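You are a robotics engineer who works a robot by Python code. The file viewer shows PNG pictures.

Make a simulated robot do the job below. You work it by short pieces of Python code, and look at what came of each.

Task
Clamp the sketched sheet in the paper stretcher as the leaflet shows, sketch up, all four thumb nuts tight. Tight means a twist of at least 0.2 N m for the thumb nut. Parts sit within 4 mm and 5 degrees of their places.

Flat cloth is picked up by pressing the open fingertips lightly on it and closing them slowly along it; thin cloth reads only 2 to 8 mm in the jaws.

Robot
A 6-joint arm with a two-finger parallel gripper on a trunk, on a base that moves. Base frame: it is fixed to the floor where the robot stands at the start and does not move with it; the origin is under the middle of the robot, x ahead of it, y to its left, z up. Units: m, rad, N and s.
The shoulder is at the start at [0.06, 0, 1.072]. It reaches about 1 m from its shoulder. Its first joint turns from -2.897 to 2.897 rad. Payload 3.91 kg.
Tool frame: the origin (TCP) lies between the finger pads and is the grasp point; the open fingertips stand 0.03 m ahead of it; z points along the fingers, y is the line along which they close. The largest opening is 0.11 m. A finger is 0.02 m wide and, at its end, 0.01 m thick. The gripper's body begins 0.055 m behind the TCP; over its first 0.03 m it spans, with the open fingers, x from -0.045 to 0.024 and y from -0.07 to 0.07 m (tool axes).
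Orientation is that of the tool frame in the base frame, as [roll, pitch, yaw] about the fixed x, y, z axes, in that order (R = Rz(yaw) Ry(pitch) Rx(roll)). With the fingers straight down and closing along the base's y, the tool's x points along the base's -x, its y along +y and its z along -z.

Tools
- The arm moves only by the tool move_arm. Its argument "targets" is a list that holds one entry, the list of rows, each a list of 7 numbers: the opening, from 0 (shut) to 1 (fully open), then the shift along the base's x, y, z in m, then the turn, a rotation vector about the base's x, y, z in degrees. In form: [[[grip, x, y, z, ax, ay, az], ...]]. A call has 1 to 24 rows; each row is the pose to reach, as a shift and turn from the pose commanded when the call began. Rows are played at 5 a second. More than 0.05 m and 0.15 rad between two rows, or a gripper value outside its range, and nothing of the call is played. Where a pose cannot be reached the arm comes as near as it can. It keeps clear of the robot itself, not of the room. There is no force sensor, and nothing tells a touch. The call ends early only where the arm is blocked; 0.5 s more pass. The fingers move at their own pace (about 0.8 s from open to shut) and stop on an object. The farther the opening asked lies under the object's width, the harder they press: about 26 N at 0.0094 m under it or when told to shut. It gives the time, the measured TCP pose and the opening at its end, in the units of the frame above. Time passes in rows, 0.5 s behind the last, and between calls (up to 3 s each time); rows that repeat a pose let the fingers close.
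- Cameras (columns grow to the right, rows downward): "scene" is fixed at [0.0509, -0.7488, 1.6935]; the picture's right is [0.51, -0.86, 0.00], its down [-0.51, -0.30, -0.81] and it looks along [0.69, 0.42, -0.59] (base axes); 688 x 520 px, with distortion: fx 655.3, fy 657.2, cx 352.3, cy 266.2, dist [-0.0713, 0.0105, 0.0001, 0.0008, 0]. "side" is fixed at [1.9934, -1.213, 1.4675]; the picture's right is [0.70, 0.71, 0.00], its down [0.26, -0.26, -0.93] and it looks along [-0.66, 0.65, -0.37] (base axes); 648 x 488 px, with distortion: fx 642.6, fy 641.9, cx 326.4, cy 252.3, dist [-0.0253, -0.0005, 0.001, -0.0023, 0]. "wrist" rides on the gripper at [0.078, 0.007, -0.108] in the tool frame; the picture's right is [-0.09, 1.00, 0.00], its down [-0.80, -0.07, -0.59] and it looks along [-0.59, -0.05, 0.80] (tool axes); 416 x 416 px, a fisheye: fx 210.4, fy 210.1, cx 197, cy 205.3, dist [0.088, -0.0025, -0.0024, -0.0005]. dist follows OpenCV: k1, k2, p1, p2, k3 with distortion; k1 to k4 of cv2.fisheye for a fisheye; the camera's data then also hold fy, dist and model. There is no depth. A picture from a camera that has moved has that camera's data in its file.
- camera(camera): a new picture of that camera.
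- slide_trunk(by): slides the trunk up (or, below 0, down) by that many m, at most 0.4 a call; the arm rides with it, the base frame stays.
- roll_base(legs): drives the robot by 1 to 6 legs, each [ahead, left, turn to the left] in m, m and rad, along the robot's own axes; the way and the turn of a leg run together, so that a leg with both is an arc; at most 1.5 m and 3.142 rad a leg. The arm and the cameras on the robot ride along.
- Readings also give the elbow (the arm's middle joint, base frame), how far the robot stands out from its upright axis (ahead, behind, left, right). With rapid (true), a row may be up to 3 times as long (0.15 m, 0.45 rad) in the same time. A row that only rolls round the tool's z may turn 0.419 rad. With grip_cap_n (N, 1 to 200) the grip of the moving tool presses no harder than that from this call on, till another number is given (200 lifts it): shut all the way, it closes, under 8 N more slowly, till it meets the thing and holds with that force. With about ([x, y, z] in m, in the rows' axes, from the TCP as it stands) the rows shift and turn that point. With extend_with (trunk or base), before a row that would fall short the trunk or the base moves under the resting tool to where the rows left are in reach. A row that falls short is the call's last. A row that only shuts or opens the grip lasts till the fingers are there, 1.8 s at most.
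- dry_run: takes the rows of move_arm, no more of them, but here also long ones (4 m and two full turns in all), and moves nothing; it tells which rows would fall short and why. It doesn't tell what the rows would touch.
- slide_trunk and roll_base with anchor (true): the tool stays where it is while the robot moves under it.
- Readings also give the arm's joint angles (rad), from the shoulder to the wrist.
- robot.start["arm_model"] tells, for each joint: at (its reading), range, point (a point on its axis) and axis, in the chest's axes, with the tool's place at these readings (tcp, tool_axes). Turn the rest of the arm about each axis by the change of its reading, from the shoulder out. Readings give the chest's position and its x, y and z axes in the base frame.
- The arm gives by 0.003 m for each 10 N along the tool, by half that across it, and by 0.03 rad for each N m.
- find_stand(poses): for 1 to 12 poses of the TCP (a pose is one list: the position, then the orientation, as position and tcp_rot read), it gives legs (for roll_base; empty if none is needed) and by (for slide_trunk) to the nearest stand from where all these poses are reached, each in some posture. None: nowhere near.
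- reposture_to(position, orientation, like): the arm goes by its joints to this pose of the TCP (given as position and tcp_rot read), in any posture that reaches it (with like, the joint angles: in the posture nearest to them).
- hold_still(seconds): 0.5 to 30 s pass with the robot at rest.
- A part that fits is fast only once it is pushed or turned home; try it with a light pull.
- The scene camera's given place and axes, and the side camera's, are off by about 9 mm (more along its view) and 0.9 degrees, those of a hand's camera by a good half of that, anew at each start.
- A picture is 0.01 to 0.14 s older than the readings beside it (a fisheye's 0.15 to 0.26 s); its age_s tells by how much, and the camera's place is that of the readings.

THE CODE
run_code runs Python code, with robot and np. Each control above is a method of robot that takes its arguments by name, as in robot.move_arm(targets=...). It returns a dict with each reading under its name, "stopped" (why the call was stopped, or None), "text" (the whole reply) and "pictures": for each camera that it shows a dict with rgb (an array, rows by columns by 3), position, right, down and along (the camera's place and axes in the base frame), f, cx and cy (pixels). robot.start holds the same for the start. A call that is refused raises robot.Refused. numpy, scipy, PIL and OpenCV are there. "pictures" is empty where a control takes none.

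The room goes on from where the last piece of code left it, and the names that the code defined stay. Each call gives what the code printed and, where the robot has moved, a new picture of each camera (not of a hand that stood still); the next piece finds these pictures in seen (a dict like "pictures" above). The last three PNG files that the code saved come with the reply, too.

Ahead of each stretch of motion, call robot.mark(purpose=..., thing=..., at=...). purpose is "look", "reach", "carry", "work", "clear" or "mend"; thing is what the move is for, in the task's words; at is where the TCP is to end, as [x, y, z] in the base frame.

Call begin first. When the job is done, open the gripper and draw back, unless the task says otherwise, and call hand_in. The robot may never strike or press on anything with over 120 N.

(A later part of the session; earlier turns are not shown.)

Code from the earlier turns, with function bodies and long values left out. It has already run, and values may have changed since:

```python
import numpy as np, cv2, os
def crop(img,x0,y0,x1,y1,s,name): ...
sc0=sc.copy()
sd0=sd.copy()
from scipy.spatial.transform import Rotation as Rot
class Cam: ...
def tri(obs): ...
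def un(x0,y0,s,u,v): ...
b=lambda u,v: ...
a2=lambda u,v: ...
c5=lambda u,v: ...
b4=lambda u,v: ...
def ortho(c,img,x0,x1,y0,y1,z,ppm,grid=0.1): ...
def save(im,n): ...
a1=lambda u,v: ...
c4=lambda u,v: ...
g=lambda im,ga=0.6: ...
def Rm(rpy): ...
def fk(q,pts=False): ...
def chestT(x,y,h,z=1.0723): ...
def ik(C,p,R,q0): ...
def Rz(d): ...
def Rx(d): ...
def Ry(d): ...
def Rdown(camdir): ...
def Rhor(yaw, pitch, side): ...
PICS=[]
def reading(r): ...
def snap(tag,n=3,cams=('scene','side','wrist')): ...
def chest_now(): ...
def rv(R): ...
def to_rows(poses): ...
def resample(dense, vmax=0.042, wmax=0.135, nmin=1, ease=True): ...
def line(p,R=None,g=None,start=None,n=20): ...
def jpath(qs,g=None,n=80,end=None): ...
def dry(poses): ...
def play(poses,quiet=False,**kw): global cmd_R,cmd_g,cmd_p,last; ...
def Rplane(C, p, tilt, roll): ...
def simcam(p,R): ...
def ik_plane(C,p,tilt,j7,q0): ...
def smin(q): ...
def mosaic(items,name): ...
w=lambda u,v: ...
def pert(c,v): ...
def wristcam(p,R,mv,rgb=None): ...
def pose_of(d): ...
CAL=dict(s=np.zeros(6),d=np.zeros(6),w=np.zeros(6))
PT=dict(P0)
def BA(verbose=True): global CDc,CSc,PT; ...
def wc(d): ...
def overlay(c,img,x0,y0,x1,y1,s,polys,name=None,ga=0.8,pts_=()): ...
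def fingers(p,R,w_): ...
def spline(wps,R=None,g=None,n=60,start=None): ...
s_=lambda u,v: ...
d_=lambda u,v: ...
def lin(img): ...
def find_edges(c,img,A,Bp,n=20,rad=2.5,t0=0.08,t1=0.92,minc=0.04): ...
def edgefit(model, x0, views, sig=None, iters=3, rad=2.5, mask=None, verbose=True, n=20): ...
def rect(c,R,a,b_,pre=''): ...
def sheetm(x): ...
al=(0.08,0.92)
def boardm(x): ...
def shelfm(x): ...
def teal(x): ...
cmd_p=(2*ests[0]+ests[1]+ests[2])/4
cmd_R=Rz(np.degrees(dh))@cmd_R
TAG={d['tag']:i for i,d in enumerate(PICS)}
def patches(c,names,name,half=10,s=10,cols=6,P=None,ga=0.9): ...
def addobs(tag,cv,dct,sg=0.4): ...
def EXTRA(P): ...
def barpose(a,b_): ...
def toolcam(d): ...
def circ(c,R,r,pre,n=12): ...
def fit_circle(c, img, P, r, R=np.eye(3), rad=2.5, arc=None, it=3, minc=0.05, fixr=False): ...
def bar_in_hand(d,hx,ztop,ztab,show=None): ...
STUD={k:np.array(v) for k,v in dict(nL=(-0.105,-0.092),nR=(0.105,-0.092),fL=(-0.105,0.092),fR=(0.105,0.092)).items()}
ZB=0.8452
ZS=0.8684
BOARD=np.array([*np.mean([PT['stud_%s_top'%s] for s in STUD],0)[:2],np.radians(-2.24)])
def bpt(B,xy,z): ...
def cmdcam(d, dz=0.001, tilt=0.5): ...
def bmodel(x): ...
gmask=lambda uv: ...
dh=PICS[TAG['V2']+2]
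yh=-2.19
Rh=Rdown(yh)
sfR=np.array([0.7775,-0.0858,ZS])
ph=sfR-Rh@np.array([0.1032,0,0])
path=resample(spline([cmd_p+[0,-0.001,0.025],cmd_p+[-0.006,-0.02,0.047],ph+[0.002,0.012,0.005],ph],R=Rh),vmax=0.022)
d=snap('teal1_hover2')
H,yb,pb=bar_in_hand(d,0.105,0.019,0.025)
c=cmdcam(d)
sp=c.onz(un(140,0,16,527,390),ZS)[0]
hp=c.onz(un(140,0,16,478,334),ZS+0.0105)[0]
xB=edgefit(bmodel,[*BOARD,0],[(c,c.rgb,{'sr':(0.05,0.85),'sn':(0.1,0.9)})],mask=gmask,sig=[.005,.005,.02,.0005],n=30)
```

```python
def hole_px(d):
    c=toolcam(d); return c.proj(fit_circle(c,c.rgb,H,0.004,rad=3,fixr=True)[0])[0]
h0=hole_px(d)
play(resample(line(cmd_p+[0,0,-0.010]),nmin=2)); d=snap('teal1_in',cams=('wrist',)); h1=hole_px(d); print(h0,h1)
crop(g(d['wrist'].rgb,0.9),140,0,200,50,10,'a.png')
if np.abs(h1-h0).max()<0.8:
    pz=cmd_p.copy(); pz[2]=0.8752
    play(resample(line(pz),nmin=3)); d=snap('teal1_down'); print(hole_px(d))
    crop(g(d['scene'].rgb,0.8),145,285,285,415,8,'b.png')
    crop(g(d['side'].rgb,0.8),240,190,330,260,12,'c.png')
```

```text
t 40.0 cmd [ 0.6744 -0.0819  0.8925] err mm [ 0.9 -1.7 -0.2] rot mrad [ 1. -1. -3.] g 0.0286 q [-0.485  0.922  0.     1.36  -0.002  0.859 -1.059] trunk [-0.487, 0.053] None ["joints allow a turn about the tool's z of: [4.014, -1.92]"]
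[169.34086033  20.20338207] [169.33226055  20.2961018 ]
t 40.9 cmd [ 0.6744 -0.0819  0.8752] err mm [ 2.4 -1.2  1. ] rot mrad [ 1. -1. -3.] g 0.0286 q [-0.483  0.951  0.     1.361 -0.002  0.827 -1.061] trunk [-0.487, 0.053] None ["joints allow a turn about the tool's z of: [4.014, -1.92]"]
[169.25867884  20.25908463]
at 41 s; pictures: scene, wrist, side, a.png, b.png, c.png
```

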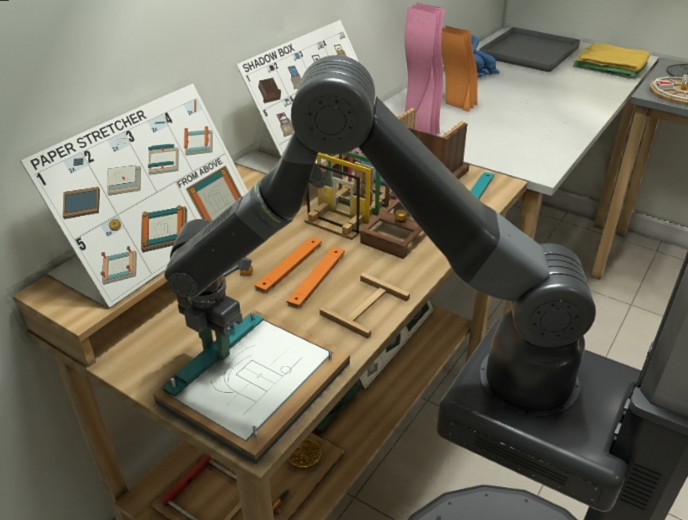

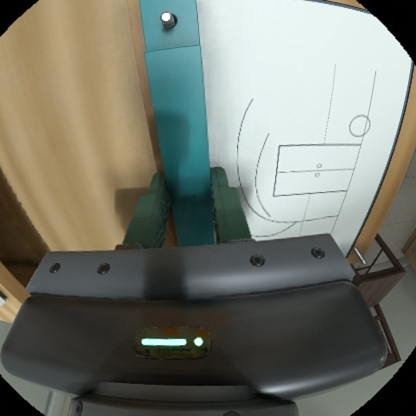

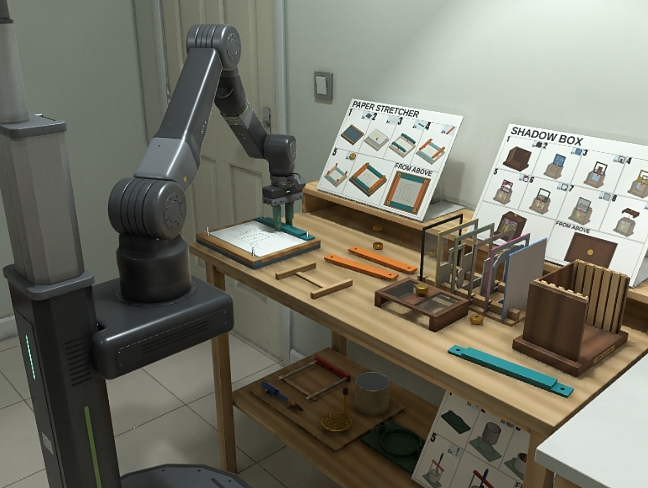

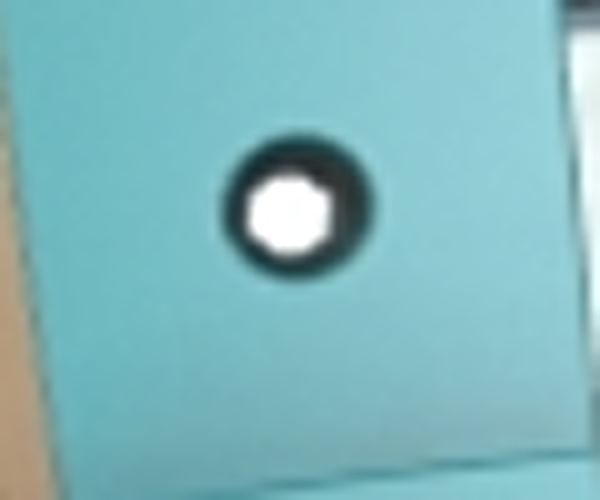

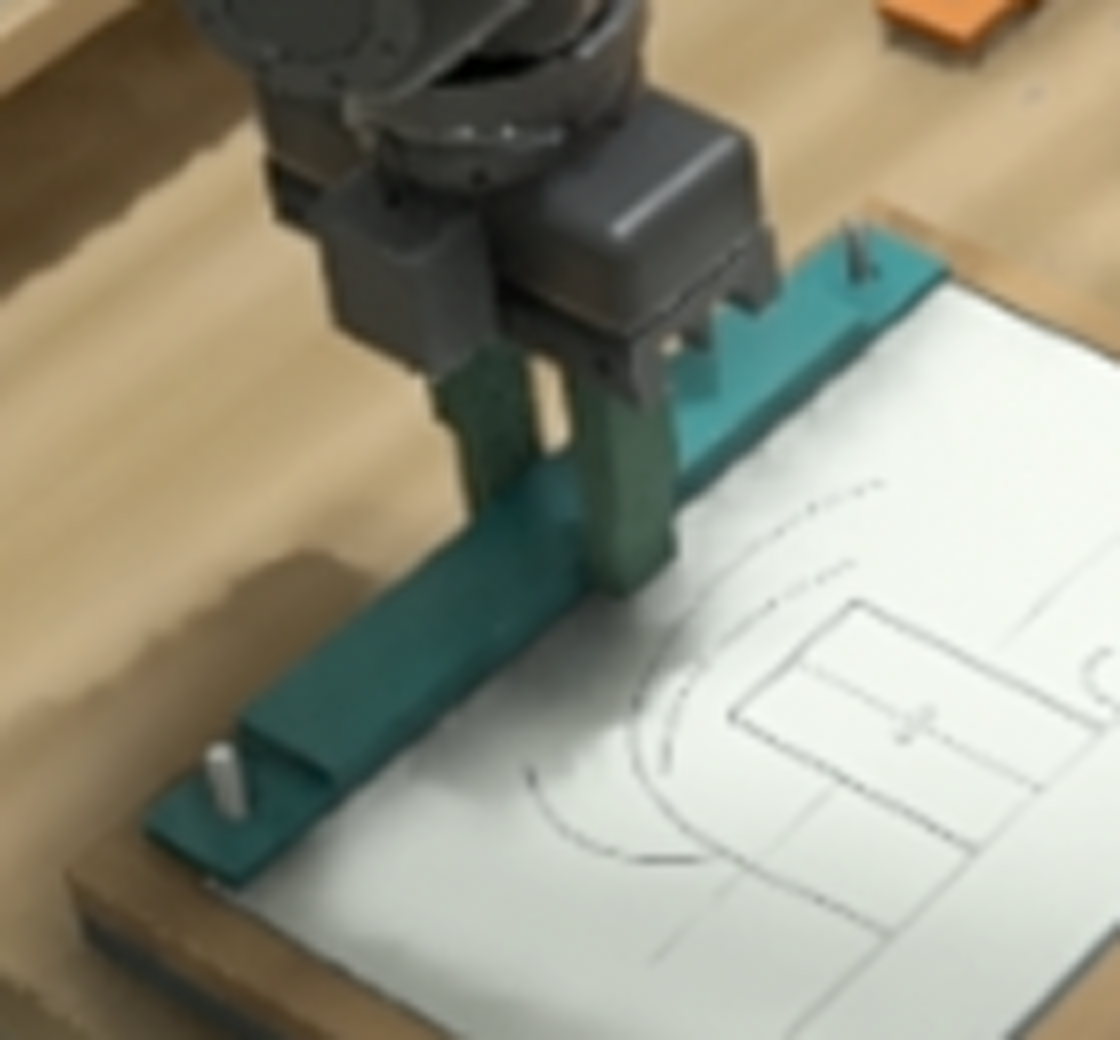

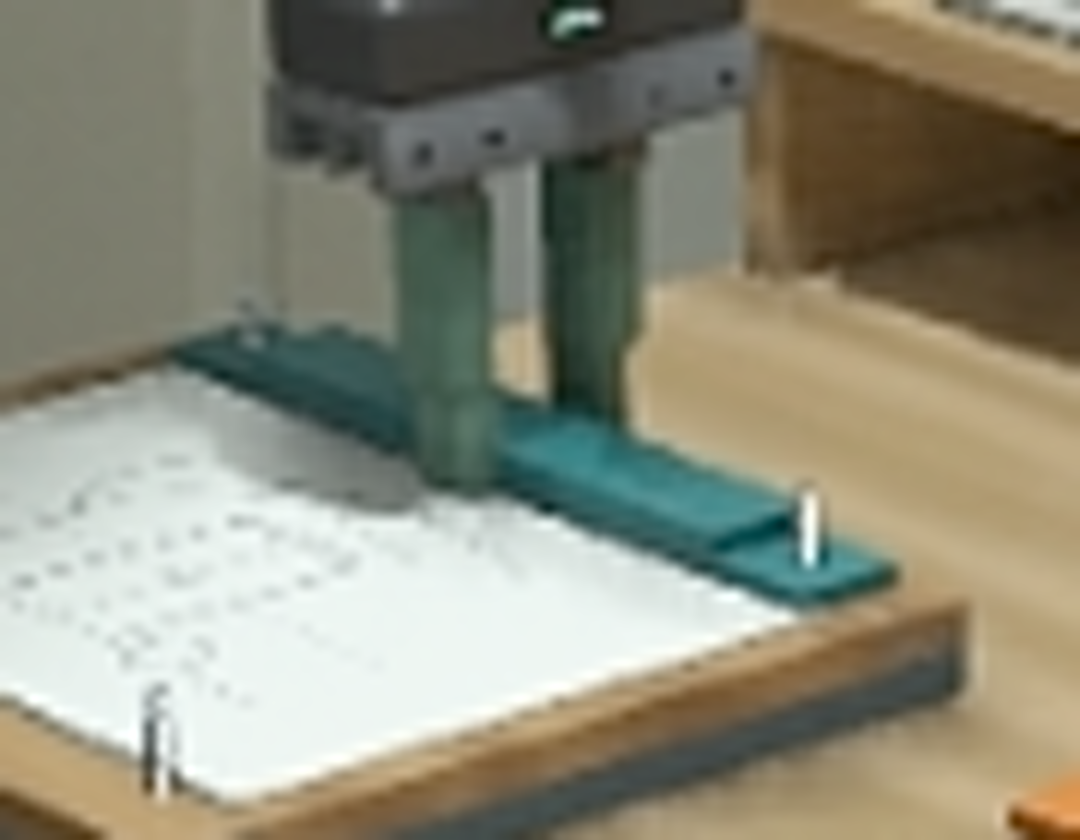

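```python
crop(g(sc0,0.8),295,100,500,265,6,'a.png')
crop(g(sd0,0.8),365,205,648,410,4.5,'b.png')
```

```text
at 41 s; pictures: a.png, b.png
```

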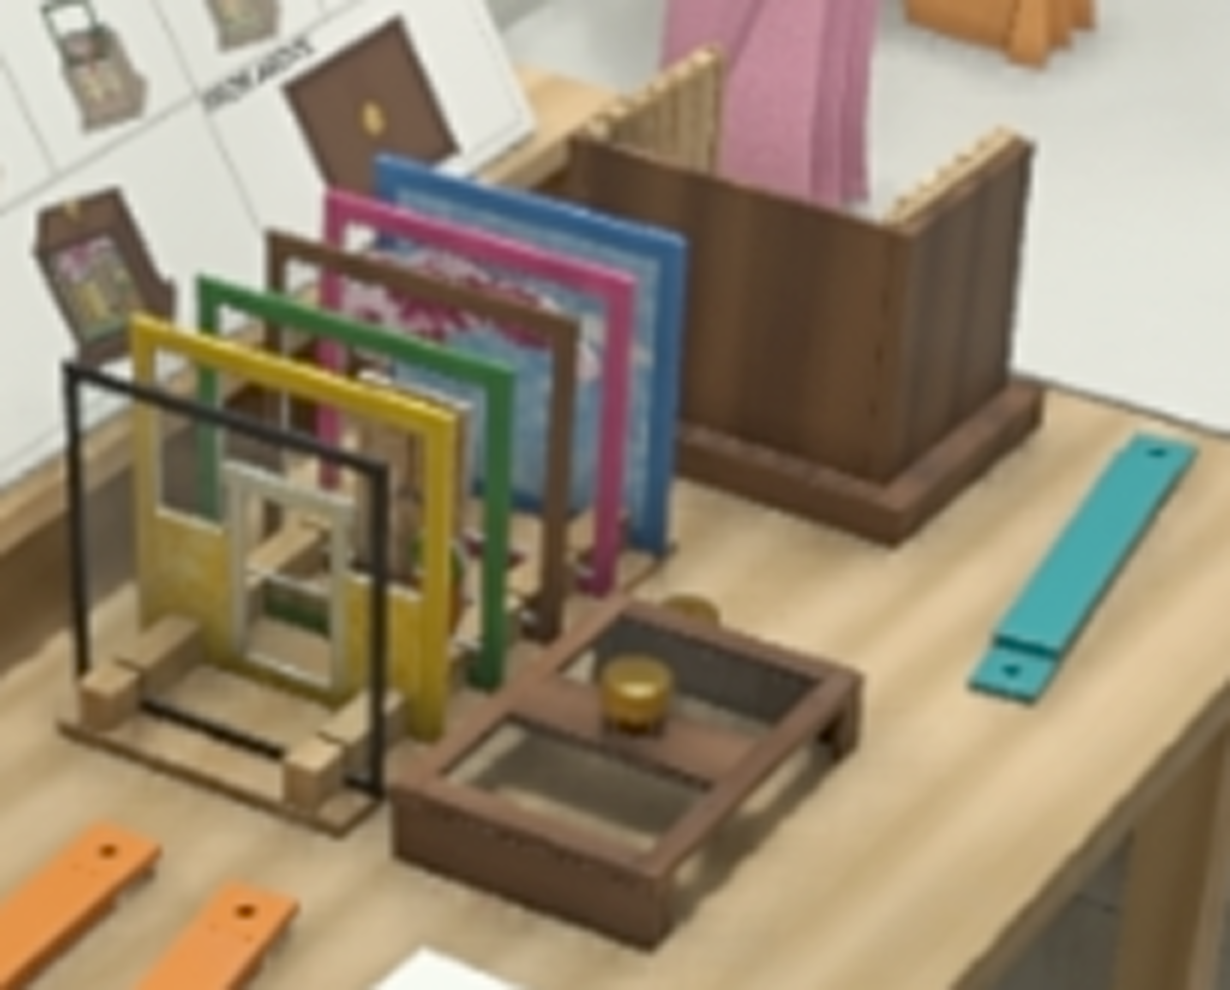

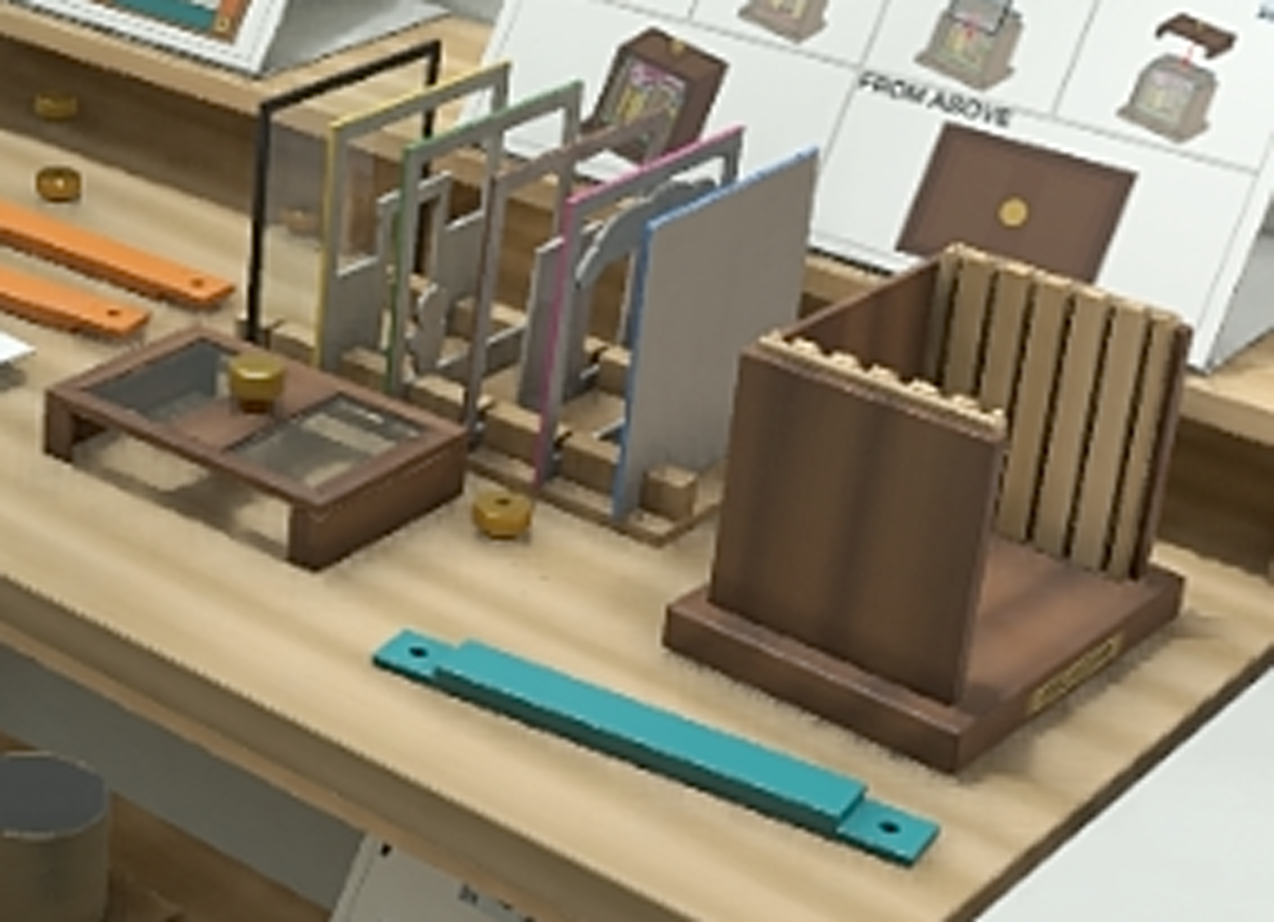

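```python
s6=lambda u,v: un(295,100,6,u,v); d45=lambda u,v: un(365,205,4.5,u,v)
OB={}
for k,(a,b_) in dict(box_top_nL=((907,237),(740,354)),box_top_nR=((1035,146),(998,443)),box_base_nL_top=((903,512),(665,608)),box_base_nR_top=((1044,392),(962,737)),box_top_fL=((570,141),(940,252)),
  blue_top_n=((686,238),(648,226)),blue_top_f=((378,157),(818,147)),pink_top_n=((634,279),(568,203)),black_top_n=((388,466),(262,105)),black_top_f=((65,363),(438,41)),
  lid_nL=((660,879),(45,390)),lid_nR=((863,675),(318,513)),lid_fR=((626,597),(468,430)),lid_fL=((392,789),(195,323)),rack_nR=((677,550),(657,540)),nutDtop=((689,608),(502,503))).items():
    P,e=tri([(CSc,s6(*a)),(CDc,d45(*b_))]); OB[k]=P; print(k,P.round(4),e)
C=chest_now()
cT,yT=barpose('teal2_hL','teal2_hR'); print(cT,yT)
for yy in (yT,yT+180):
    q,e=ik(C,np.r_[cT[:2],0.849],Rdown(yy),[1,1.3,0,0.6,0,1.2,0]); T,J=fk(q,True); print(q.round(2),e); print((J@C[:3,:3].T+C[:3,3]).round(3)[3:])
```

```text
box_top_nL [ 1.4807 -0.1658  0.9634] [array([0.1, 0.3]), array([ 0.2, -0.3])]
box_top_nR [ 1.5967 -0.1742  0.9638] [array([-0.1, -0.3]), array([-0.3,  0.4])]
box_base_nL_top [ 1.4685 -0.1811  0.8417] [array([0. , 0.1]), array([ 0. , -0.1])]
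box_base_nR_top [ 1.6078 -0.1883  0.8402] [array([-0.1, -0.2]), array([-0.2,  0.2])]
box_top_fL [1.49   0.0017 0.9632] [array([0., 0.]), array([ 0. , -0.1])]
blue_top_n [ 1.398  -0.1024  0.9802] [array([0.1, 0.4]), array([ 0.3, -0.4])]
blue_top_f [1.4027 0.0487 0.9787] [array([-0. , -0.1]), array([-0.1,  0.1])]
pink_top_n [ 1.3555 -0.1008  0.979 ] [array([0.1, 0.4]), array([ 0.3, -0.5])]
black_top_n [ 1.1729 -0.0934  0.9782] [array([0.1, 0.2]), array([ 0.1, -0.2])]
black_top_f [1.1776 0.0562 0.9781] [array([0., 0.]), array([ 0., -0.])]
lid_nL [ 1.1486 -0.2276  0.8551] [array([-0., -0.]), array([-0.,  0.])]
lid_nR [ 1.3192 -0.2317  0.853 ] [array([0.3, 0.6]), array([ 0.5, -0.6])]
lid_fR [ 1.3236 -0.1196  0.855 ] [array([-0.2, -0.6]), array([-0.4,  0.6])]
lid_fL [ 1.1497 -0.1102  0.8542] [array([-0.1, -0.3]), array([-0.2,  0.3])]
rack_nR [ 1.4175 -0.0972  0.823 ] [array([-0.1, -0.3]), array([-0.2,  0.3])]
nutDtop [ 1.3561 -0.1346  0.8351] [array([0.1, 0.3]), array([ 0.2, -0.3])]
[ 1.50248201 -0.2555315   0.82506242] 5.174226293780319
[ 0.97  1.32  0.    0.61  0.    1.21 -2.64] 2.38915030494938e-10
[[ 1.201 -0.379  1.227]
 [ 1.276 -0.329  1.14 ]
 [ 1.503 -0.256  1.054]
 [ 1.502 -0.256  0.984]]
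[0.97 1.32 0.   0.61 0.   1.21 0.5 ] 3.8996614844364775e-10
[[ 1.201 -0.379  1.227]
 [ 1.276 -0.329  1.14 ]
 [ 1.502 -0.256  1.054]
 [ 1.502 -0.256  0.984]]
at 41 s; pictures: none, as the robot has not moved
```

```python
gB=0.048/0.11
robot.mark(purpose='clear',thing='first teal bar',at=(cmd_p+[0,0,0.03]).tolist())
play([(cmd_p,cmd_R,gB),(cmd_p+[0,0,0.012],cmd_R,gB),(cmd_p+[0.004,-0.002,0.034],cmd_R,gB)],quiet=True)
pg=np.r_[cT[:2],0.8488]
robot.mark(purpose='reach',thing='second teal bar',at=pg.tolist())
path=resample(spline([[0.72,-0.10,0.935],[1.0,-0.22,0.95],[1.3,-0.275,0.945],pg+[-0.04,-0.006,0.07],pg+[0,0,0.04]],R=Rdown(yT)),vmax=0.046)
print(len(path)); play(path); d=snap('teal2_hover')
c=cmdcam(d,dz=0)
Hr=fit_circle(c,c.rgb,PT['teal2_hR'],0.004,rad=5); print(Hr,PT['teal2_hR'])
crop(g(d['wrist'].rgb,0.9),60,0,320,260,4,'a.png')
```

```text
21
t 47.7 cmd [ 1.5025 -0.2555  0.8888] err mm [ 1.9 -3.1  0.1] rot mrad [ 3. -2. -7.] g 0.0479 q [ 9.630e-01  1.253e+00  0.000e+00  6.320e-01  2.000e-03  1.253e+00
 -2.632e+00] trunk [-0.487, 0.053] None ["joints allow a turn about the tool's z of: [5.585, -0.349]"]
(array([ 1.73536004, -0.30749547,  0.8250528 ]), np.float64(0.14338352420246203), 2, np.float64(1.1102230246251565e-13)) [ 1.60688383 -0.24607754  0.8250528 ]
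at 48 s; pictures: scene, wrist, side, a.png
```

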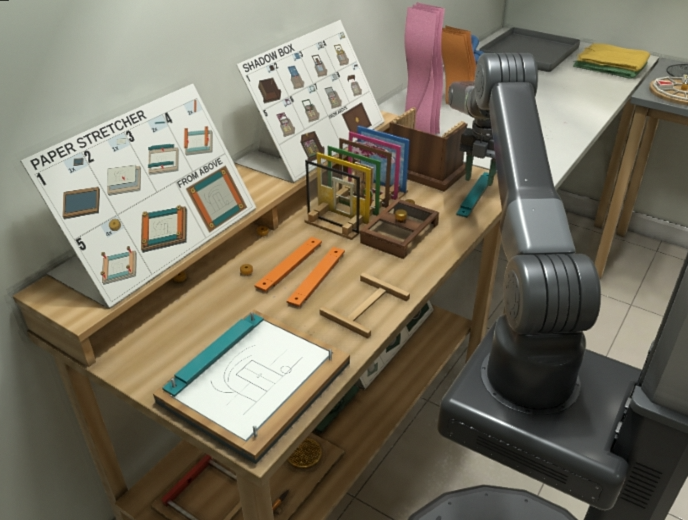

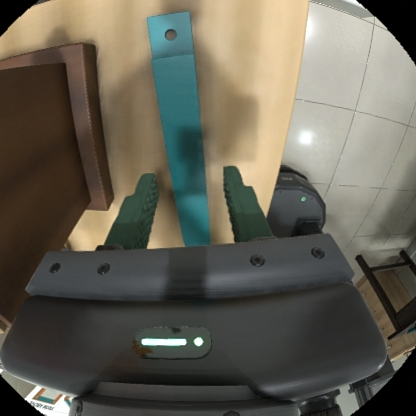

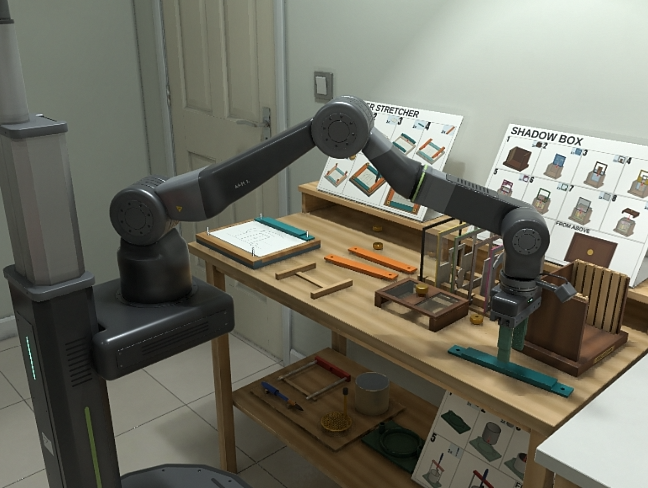

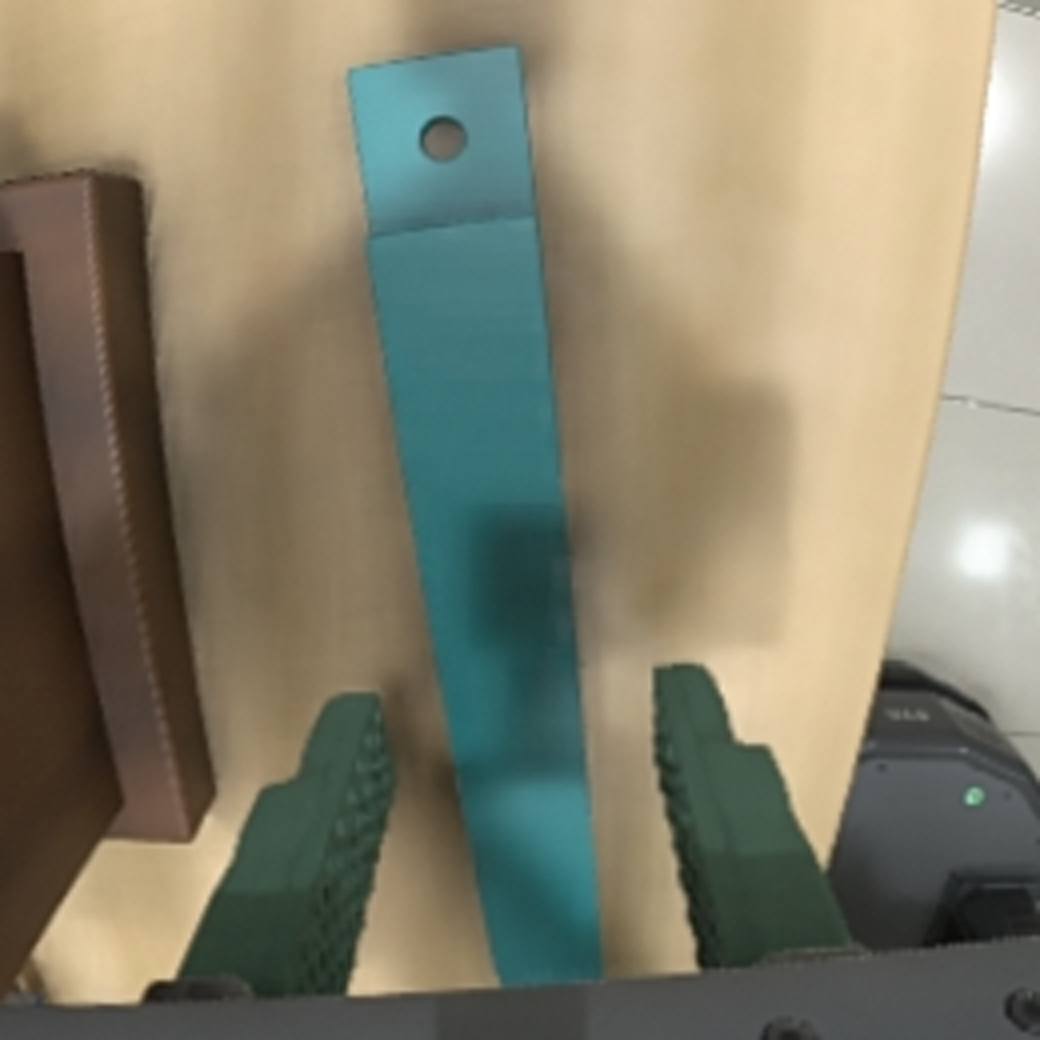

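```python
np.set_printoptions(suppress=True,linewidth=160)
ct=toolcam(d); h=ct.onz(un(60,0,4,443,138),0.0638)[0]; print(h)
H,yb,pb=bar_in_hand(d,h[0],0.0578,0.0638,'a.png')
p,R=d['cmd']
o1=overlay(CDc,d['side'].rgb,490,325,540,375,14,fingers(p,R,0.049),ga=0.6); save(o1,'b.png')
```

```text
[ 0.10140585 -0.00339151  0.0638    ]
[(0, 'a', 24, -0.23, 0.93), (0, 'b', 30, 0.05, 0.18), (0, 'c', 18, 0.11, 0.48), (0, 'd', 26, -0.04, 0.14)]
edge y -0.0006 yaw 1.37 deg ztop 0.0393 pitch 9.14 | hole [ 0.0985 -0.002   0.0453] r 0.0037 40 0.03
at 48 s; pictures: a.png, b.png
```

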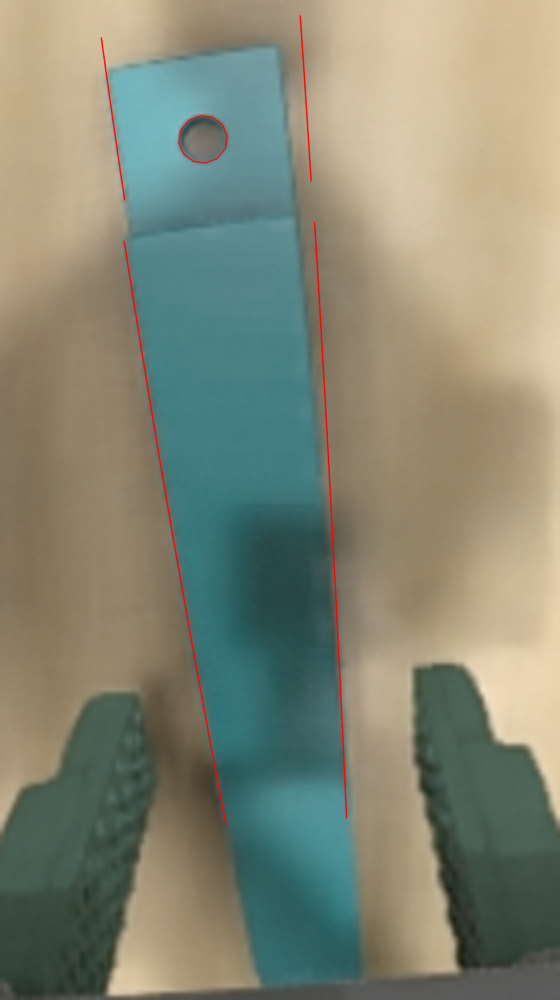

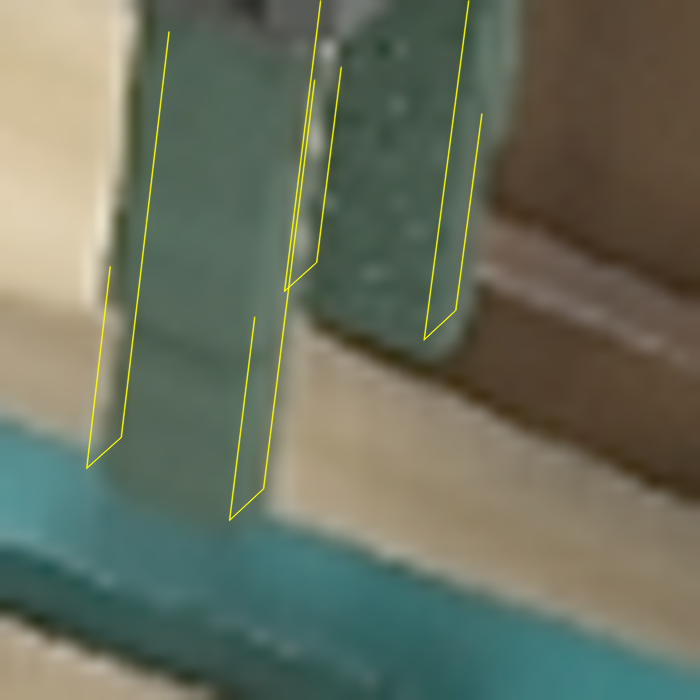

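```python
def bar_fit(d,h,ztop,ztab,show=None,yaw0=0,L=0.15,verbose=False):
    c=toolcam(d); hx=h[0]
    def m(x):
        R=Rz(np.degrees(x[2])); W=x[3]/2; o=np.array([hx,x[1],0])
        f=lambda a,b_,z: o+R@np.array([a,b_,z])
        return {'a':(f(-0.018,W,ztop),f(-L,W,ztop)),'b':(f(-0.018,-W,ztop),f(-L,-W,ztop)),'c':(f(0.010,W,ztab),f(-0.012,W,ztab)),'d':(f(0.010,-W,ztab),f(-0.012,-W,ztab))}
    H,r,n,e=fit_circle(c,c.rgb,[hx,h[1],ztab],0.004,rad=3,fixr=True)
    H,r,n,e=fit_circle(c,c.rgb,H,0.004,rad=2); hx=H[0]
    x=edgefit(m,[0,H[1],np.radians(yaw0),0.03],[(c,c.rgb,{'a':(0,0.4),'b':(0,0.4),'c':al,'d':al})],sig=[1e-6,.001,.02,.001],verbose=False,rad=2)
    x=edgefit(m,x,[(c,c.rgb,{'a':(0,0.98),'b':(0,0.98),'c':al,'d':al})],sig=[1e-6,.001,.02,.001],n=30,rad=2,verbose=verbose)
    print('edge y %.4f yaw %.2f deg width %.4f | hole'%(x[1],np.degrees(x[2]),x[3]),H.round(4),'r %.4f'%r,n,round(e,2),'px',c.proj(H)[0].round(2))
    if show: overlay(c,c.rgb,120,0,260,250,4,[(v,(255,0,0)) for v in m(x).values()]+[(v,(255,0,0)) for v in circ(H,np.eye(3),r,'h').values()],show)
    return H,np.degrees(x[2])
H,yb=bar_fit(d,h,0.0578,0.0638,'a.png')
cen=H-0.1035*(Rz(yb)@[1,0,0]); cen[2]=0
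pg=cmd_p+cmd_R@cen; pg[2]=0.8492; Rg=cmd_R@Rz(yb); print(pg,yb)
assert np.linalg.norm(cen)<0.008 and abs(yb)<2
robot.mark(purpose='reach',thing='second teal bar',at=pg.tolist())
path=resample(spline([pg+[0,0,0.02],pg],R=Rg),vmax=0.016)+[(pg,Rg,0.0)]
play(path); d=snap('teal2_grip')
H,yb=bar_fit(d,[0.1035,0],0.019,0.025,'b.png')
p,R=d['cmd']; overlay(CDc,d['side'].rgb,485,340,535,390,14,fingers(p,R,0.030),'c.png',ga=0.6);
```

```text
edge y -0.0036 yaw -0.22 deg width 0.0303 | hole [ 0.1013 -0.0035  0.0638] r 0.0042 40 0.03 px [170.25  34.35]
[ 1.4999707  -0.25263981  0.8492    ] -0.21651790503849475
t 50.1 cmd [ 1.5    -0.2526  0.8492] err mm [ 3.1 -1.3  1.1] rot mrad [-3.  4. -3.] g 0.029 q [ 0.956  1.309  0.     0.625  0.     1.208 -2.632] trunk [-0.487, 0.053] None ["joints allow a turn about the tool's z of: [5.585, -0.349]"]
edge y -0.0001 yaw -0.04 deg width 0.0297 | hole [0.1044 0.0002 0.025 ] r 0.0041 40 0.02 px [169.14  18.02]
at 50 s; pictures: scene, wrist, side, a.png, b.png, c.png
```

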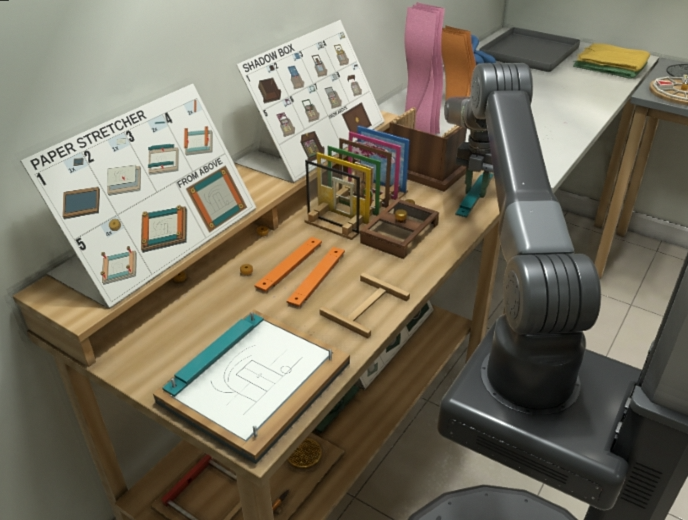

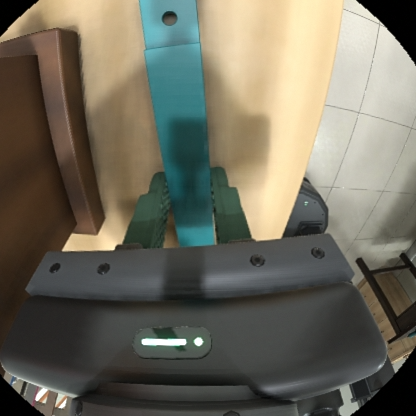

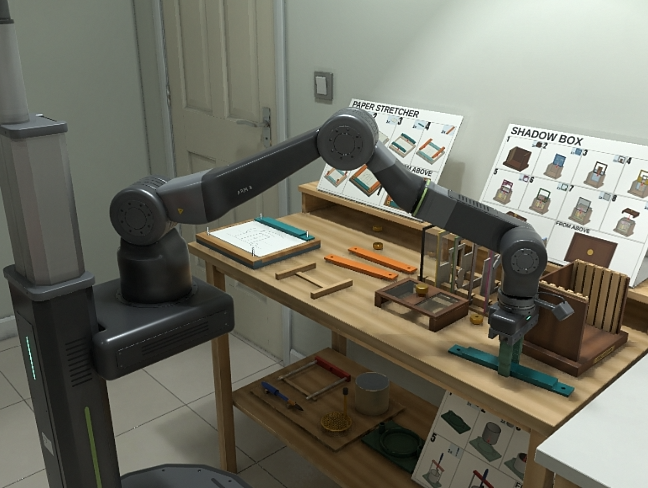

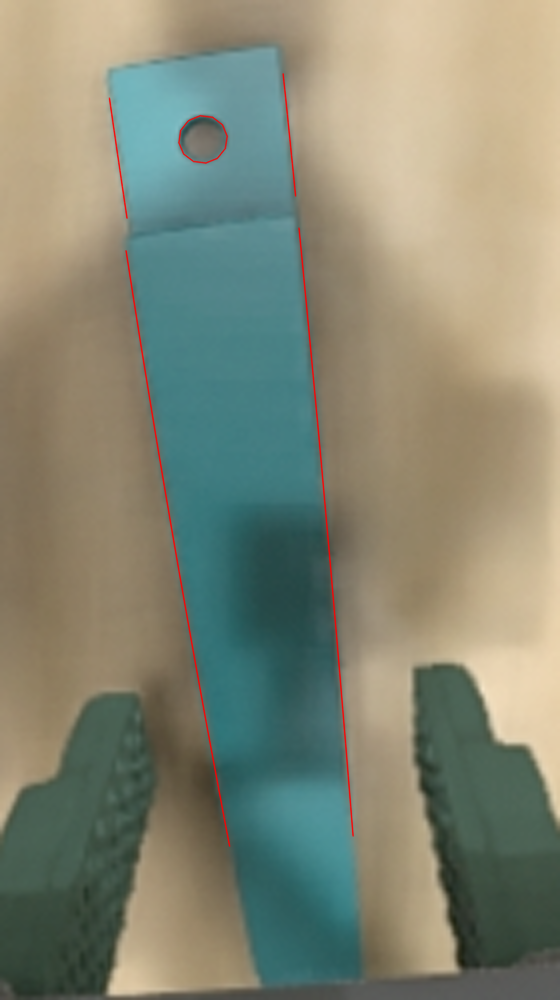

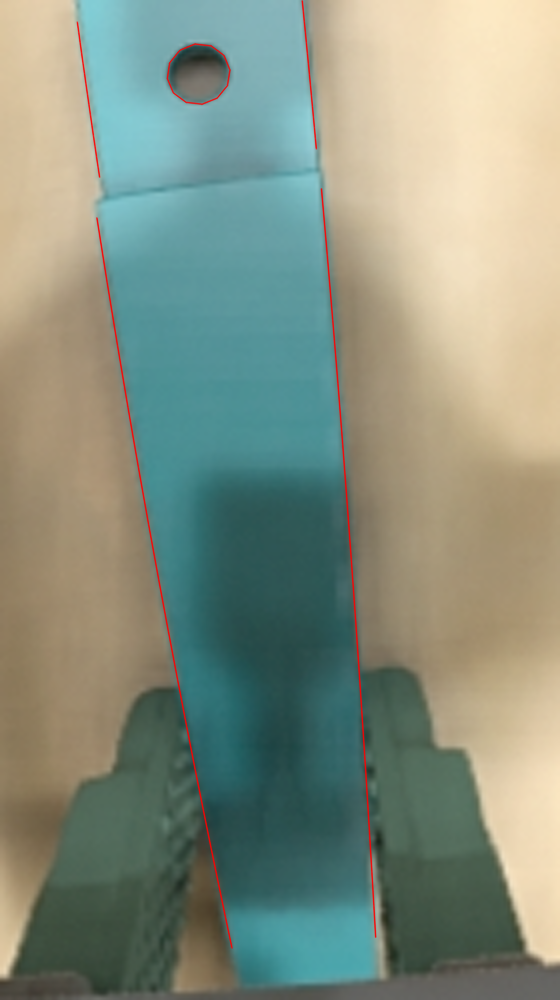

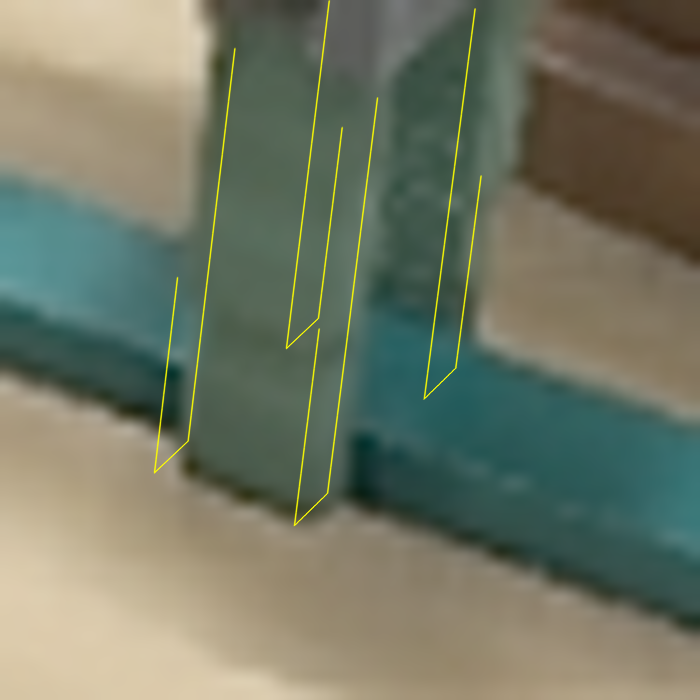

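```python
yh=-2.19; Rh=Rdown(yh); snR=np.array([0.7705,-0.2704,ZS])
ph=snR-Rh@np.array([H[0],0,0]); ph[2]=0.9032
robot.mark(purpose='carry',thing='second teal bar',at=[ph[0],ph[1],0.875])
path=resample(spline([cmd_p+[-0.002,-0.002,0.012],cmd_p+[-0.02,-0.012,0.04],[1.40,-0.28,0.912],[1.1,-0.275,0.918],ph+[0.06,-0.002,0.012],ph],R=Rh),vmax=0.039)
print(len(path)); play(path); d=snap('teal2_hover2')
H,yb=bar_fit(d,H,0.019,0.025)
crop(g(d['wrist'].rgb,0.9),140,0,200,50,16,'a.png')
crop(g(d['scene'].rgb,0.8),225,320,365,460,8,'b.png')
crop(g(d['side'].rgb,0.8),185,200,275,270,12,'c.png')
```

```text
24
t 56.1 cmd [ 0.6662 -0.2664  0.9032] err mm [1.2 0.8 0.8] rot mrad [ 2.  1. -3.] g 0.029 q [-0.714  0.684  0.     1.876 -0.003  0.578 -0.829] trunk [-0.487, 0.053] None ["joints allow a turn about the tool's z of: [3.84, -2.094]"]
edge y 0.0001 yaw 0.06 deg width 0.0299 | hole [0.1045 0.0002 0.025 ] r 0.0041 40 0.04 px [169.2   17.77]
at 56 s; pictures: scene, wrist, side, a.png, b.png, c.png
```

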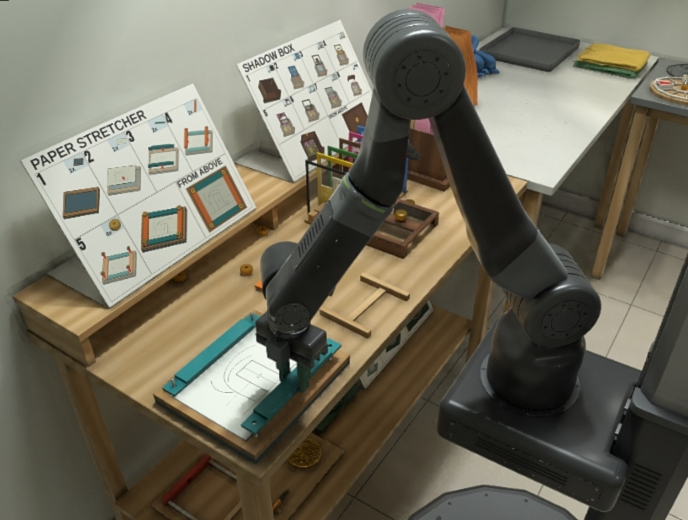

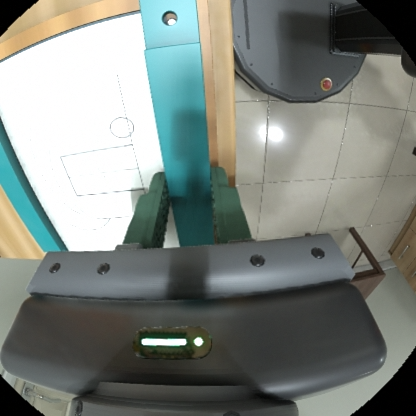

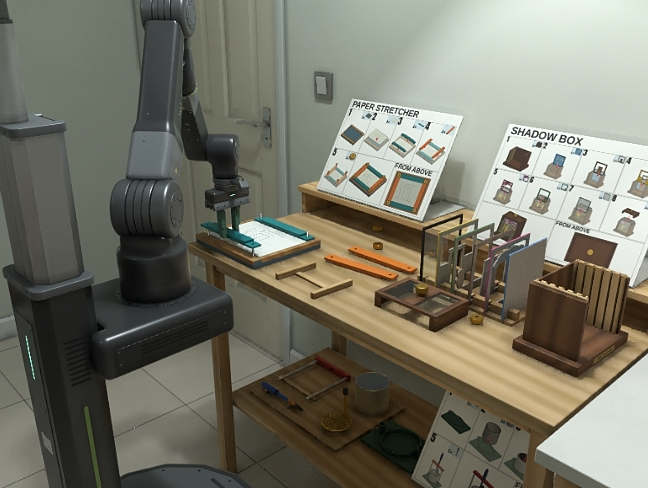

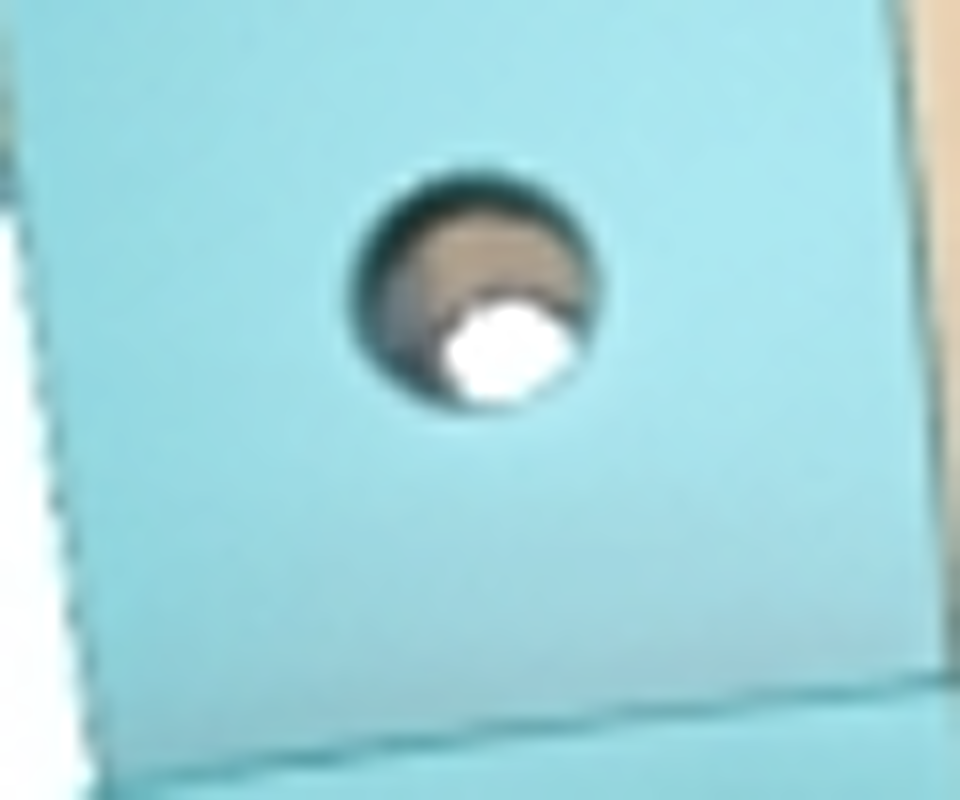

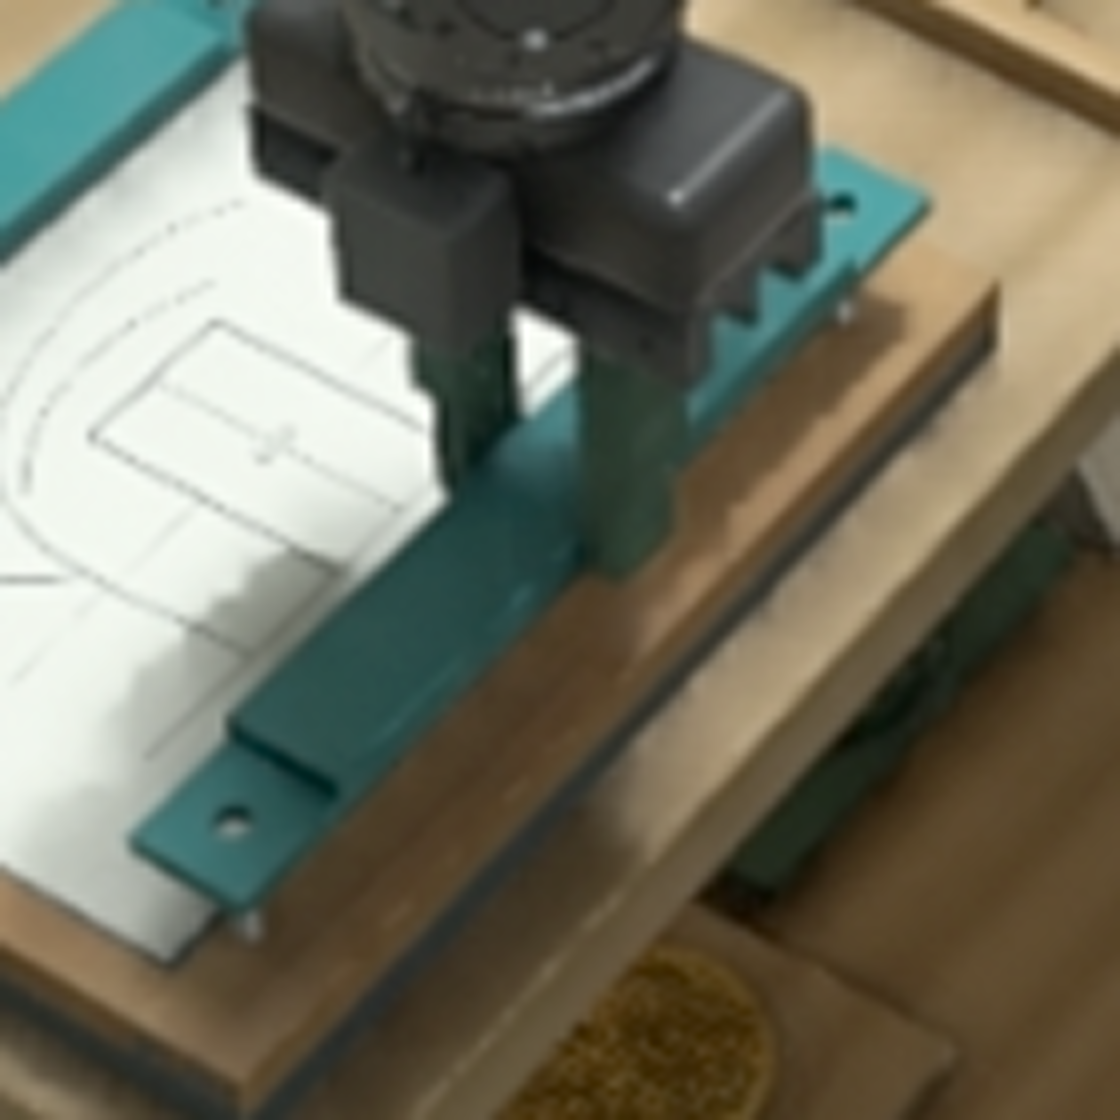

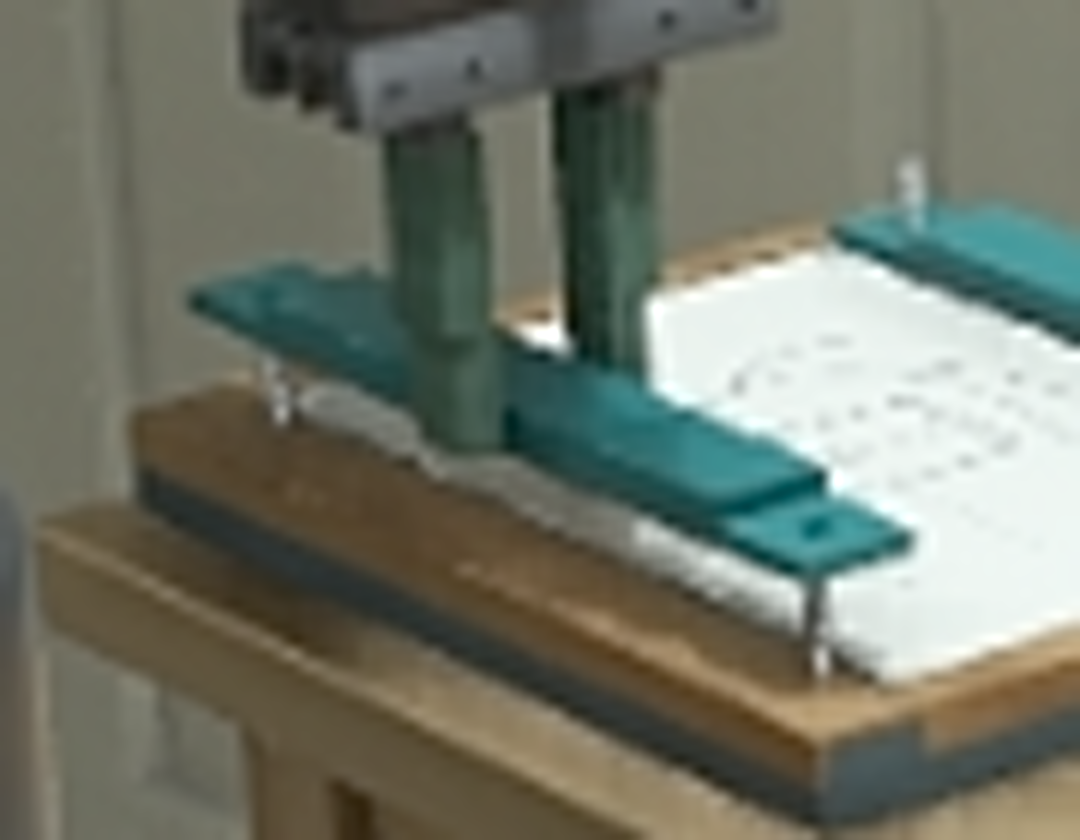

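```python
c=cmdcam(d)
sp=c.onz(un(140,0,16,508,356),ZS)[0]; hp=c.onz([169.2,17.77],ZS+0.011)[0]
print('stud',sp.round(4),'hole',hp.round(4),'diff mm',((sp-hp)*1e3).round(1))
dd=[]
for nm,a,b_,st in (('R',un(225,320,8,839,203),un(185,200,12,815,526),'stud_nR_top'),('L',un(225,320,8,233,821),un(185,200,12,264,295),'stud_nL_top')):
    P,e=tri([(CSc,a),(CDc,b_)]); print(nm,P.round(4),e,((PT[st]-P)*1e3).round(1)); dd.append((PT[st]-P)[:2])
if np.abs(dd).max()<0.0013 and np.abs(sp-hp)[:2].max()<0.001:
    h0=hole_px(d)
    play(resample(line(cmd_p+[0,0,-0.011]),nmin=2)); d=snap('teal2_in',cams=('wrist',)); h1=hole_px(d); print(h0,h1)
    crop(g(d['wrist'].rgb,0.9),140,0,200,50,10,'a.png')
    if np.abs(h1-h0).max()<0.8:
        pz=cmd_p.copy(); pz[2]=0.8755
        play(resample(line(pz),nmin=3)); d=snap('teal2_down'); print(hole_px(d))
        crop(g(d['scene'].rgb,0.8),225,320,365,460,6,'b.png')
        crop(g(d['side'].rgb,0.8),185,200,275,270,10,'c.png')
```

```text
stud [ 0.7704 -0.2707  0.8684] hole [ 0.7706 -0.2706  0.8794] diff mm [ -0.1  -0.  -11. ]
R [ 0.7724 -0.271   0.8792] [array([0.1, 0.2]), array([ 0.1, -0.1])] [ -0.6  -0.3 -10.7]
L [ 0.5615 -0.2639  0.8775] [array([0.3, 0.6]), array([ 0.3, -0.3])] [-0.3  0.8 -9.1]
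t 56.9 cmd [ 0.6662 -0.2664  0.8922] err mm [ 1.2 -1.   2.3] rot mrad [ 4.  1. -3.] g 0.029 q [-0.716  0.707  0.     1.883 -0.003  0.546 -0.827] trunk [-0.487, 0.053] None ["joints allow a turn about the tool's z of: [3.84, -2.094]"]
[169.09671038  17.65857433] [169.09612512  17.69577837]
t 58.0 cmd [ 0.6662 -0.2664  0.8755] err mm [ 0.2 -0.8 -0.2] rot mrad [ 4.  1. -3.] g 0.029 q [-0.717  0.75   0.     1.885 -0.003  0.504 -0.826] trunk [-0.487, 0.053] None ["joints allow a turn about the tool's z of: [3.84, -2.094]"]
[169.47400124  18.04433463]
at 58 s; pictures: scene, wrist, side, a.png, b.png, c.png
```

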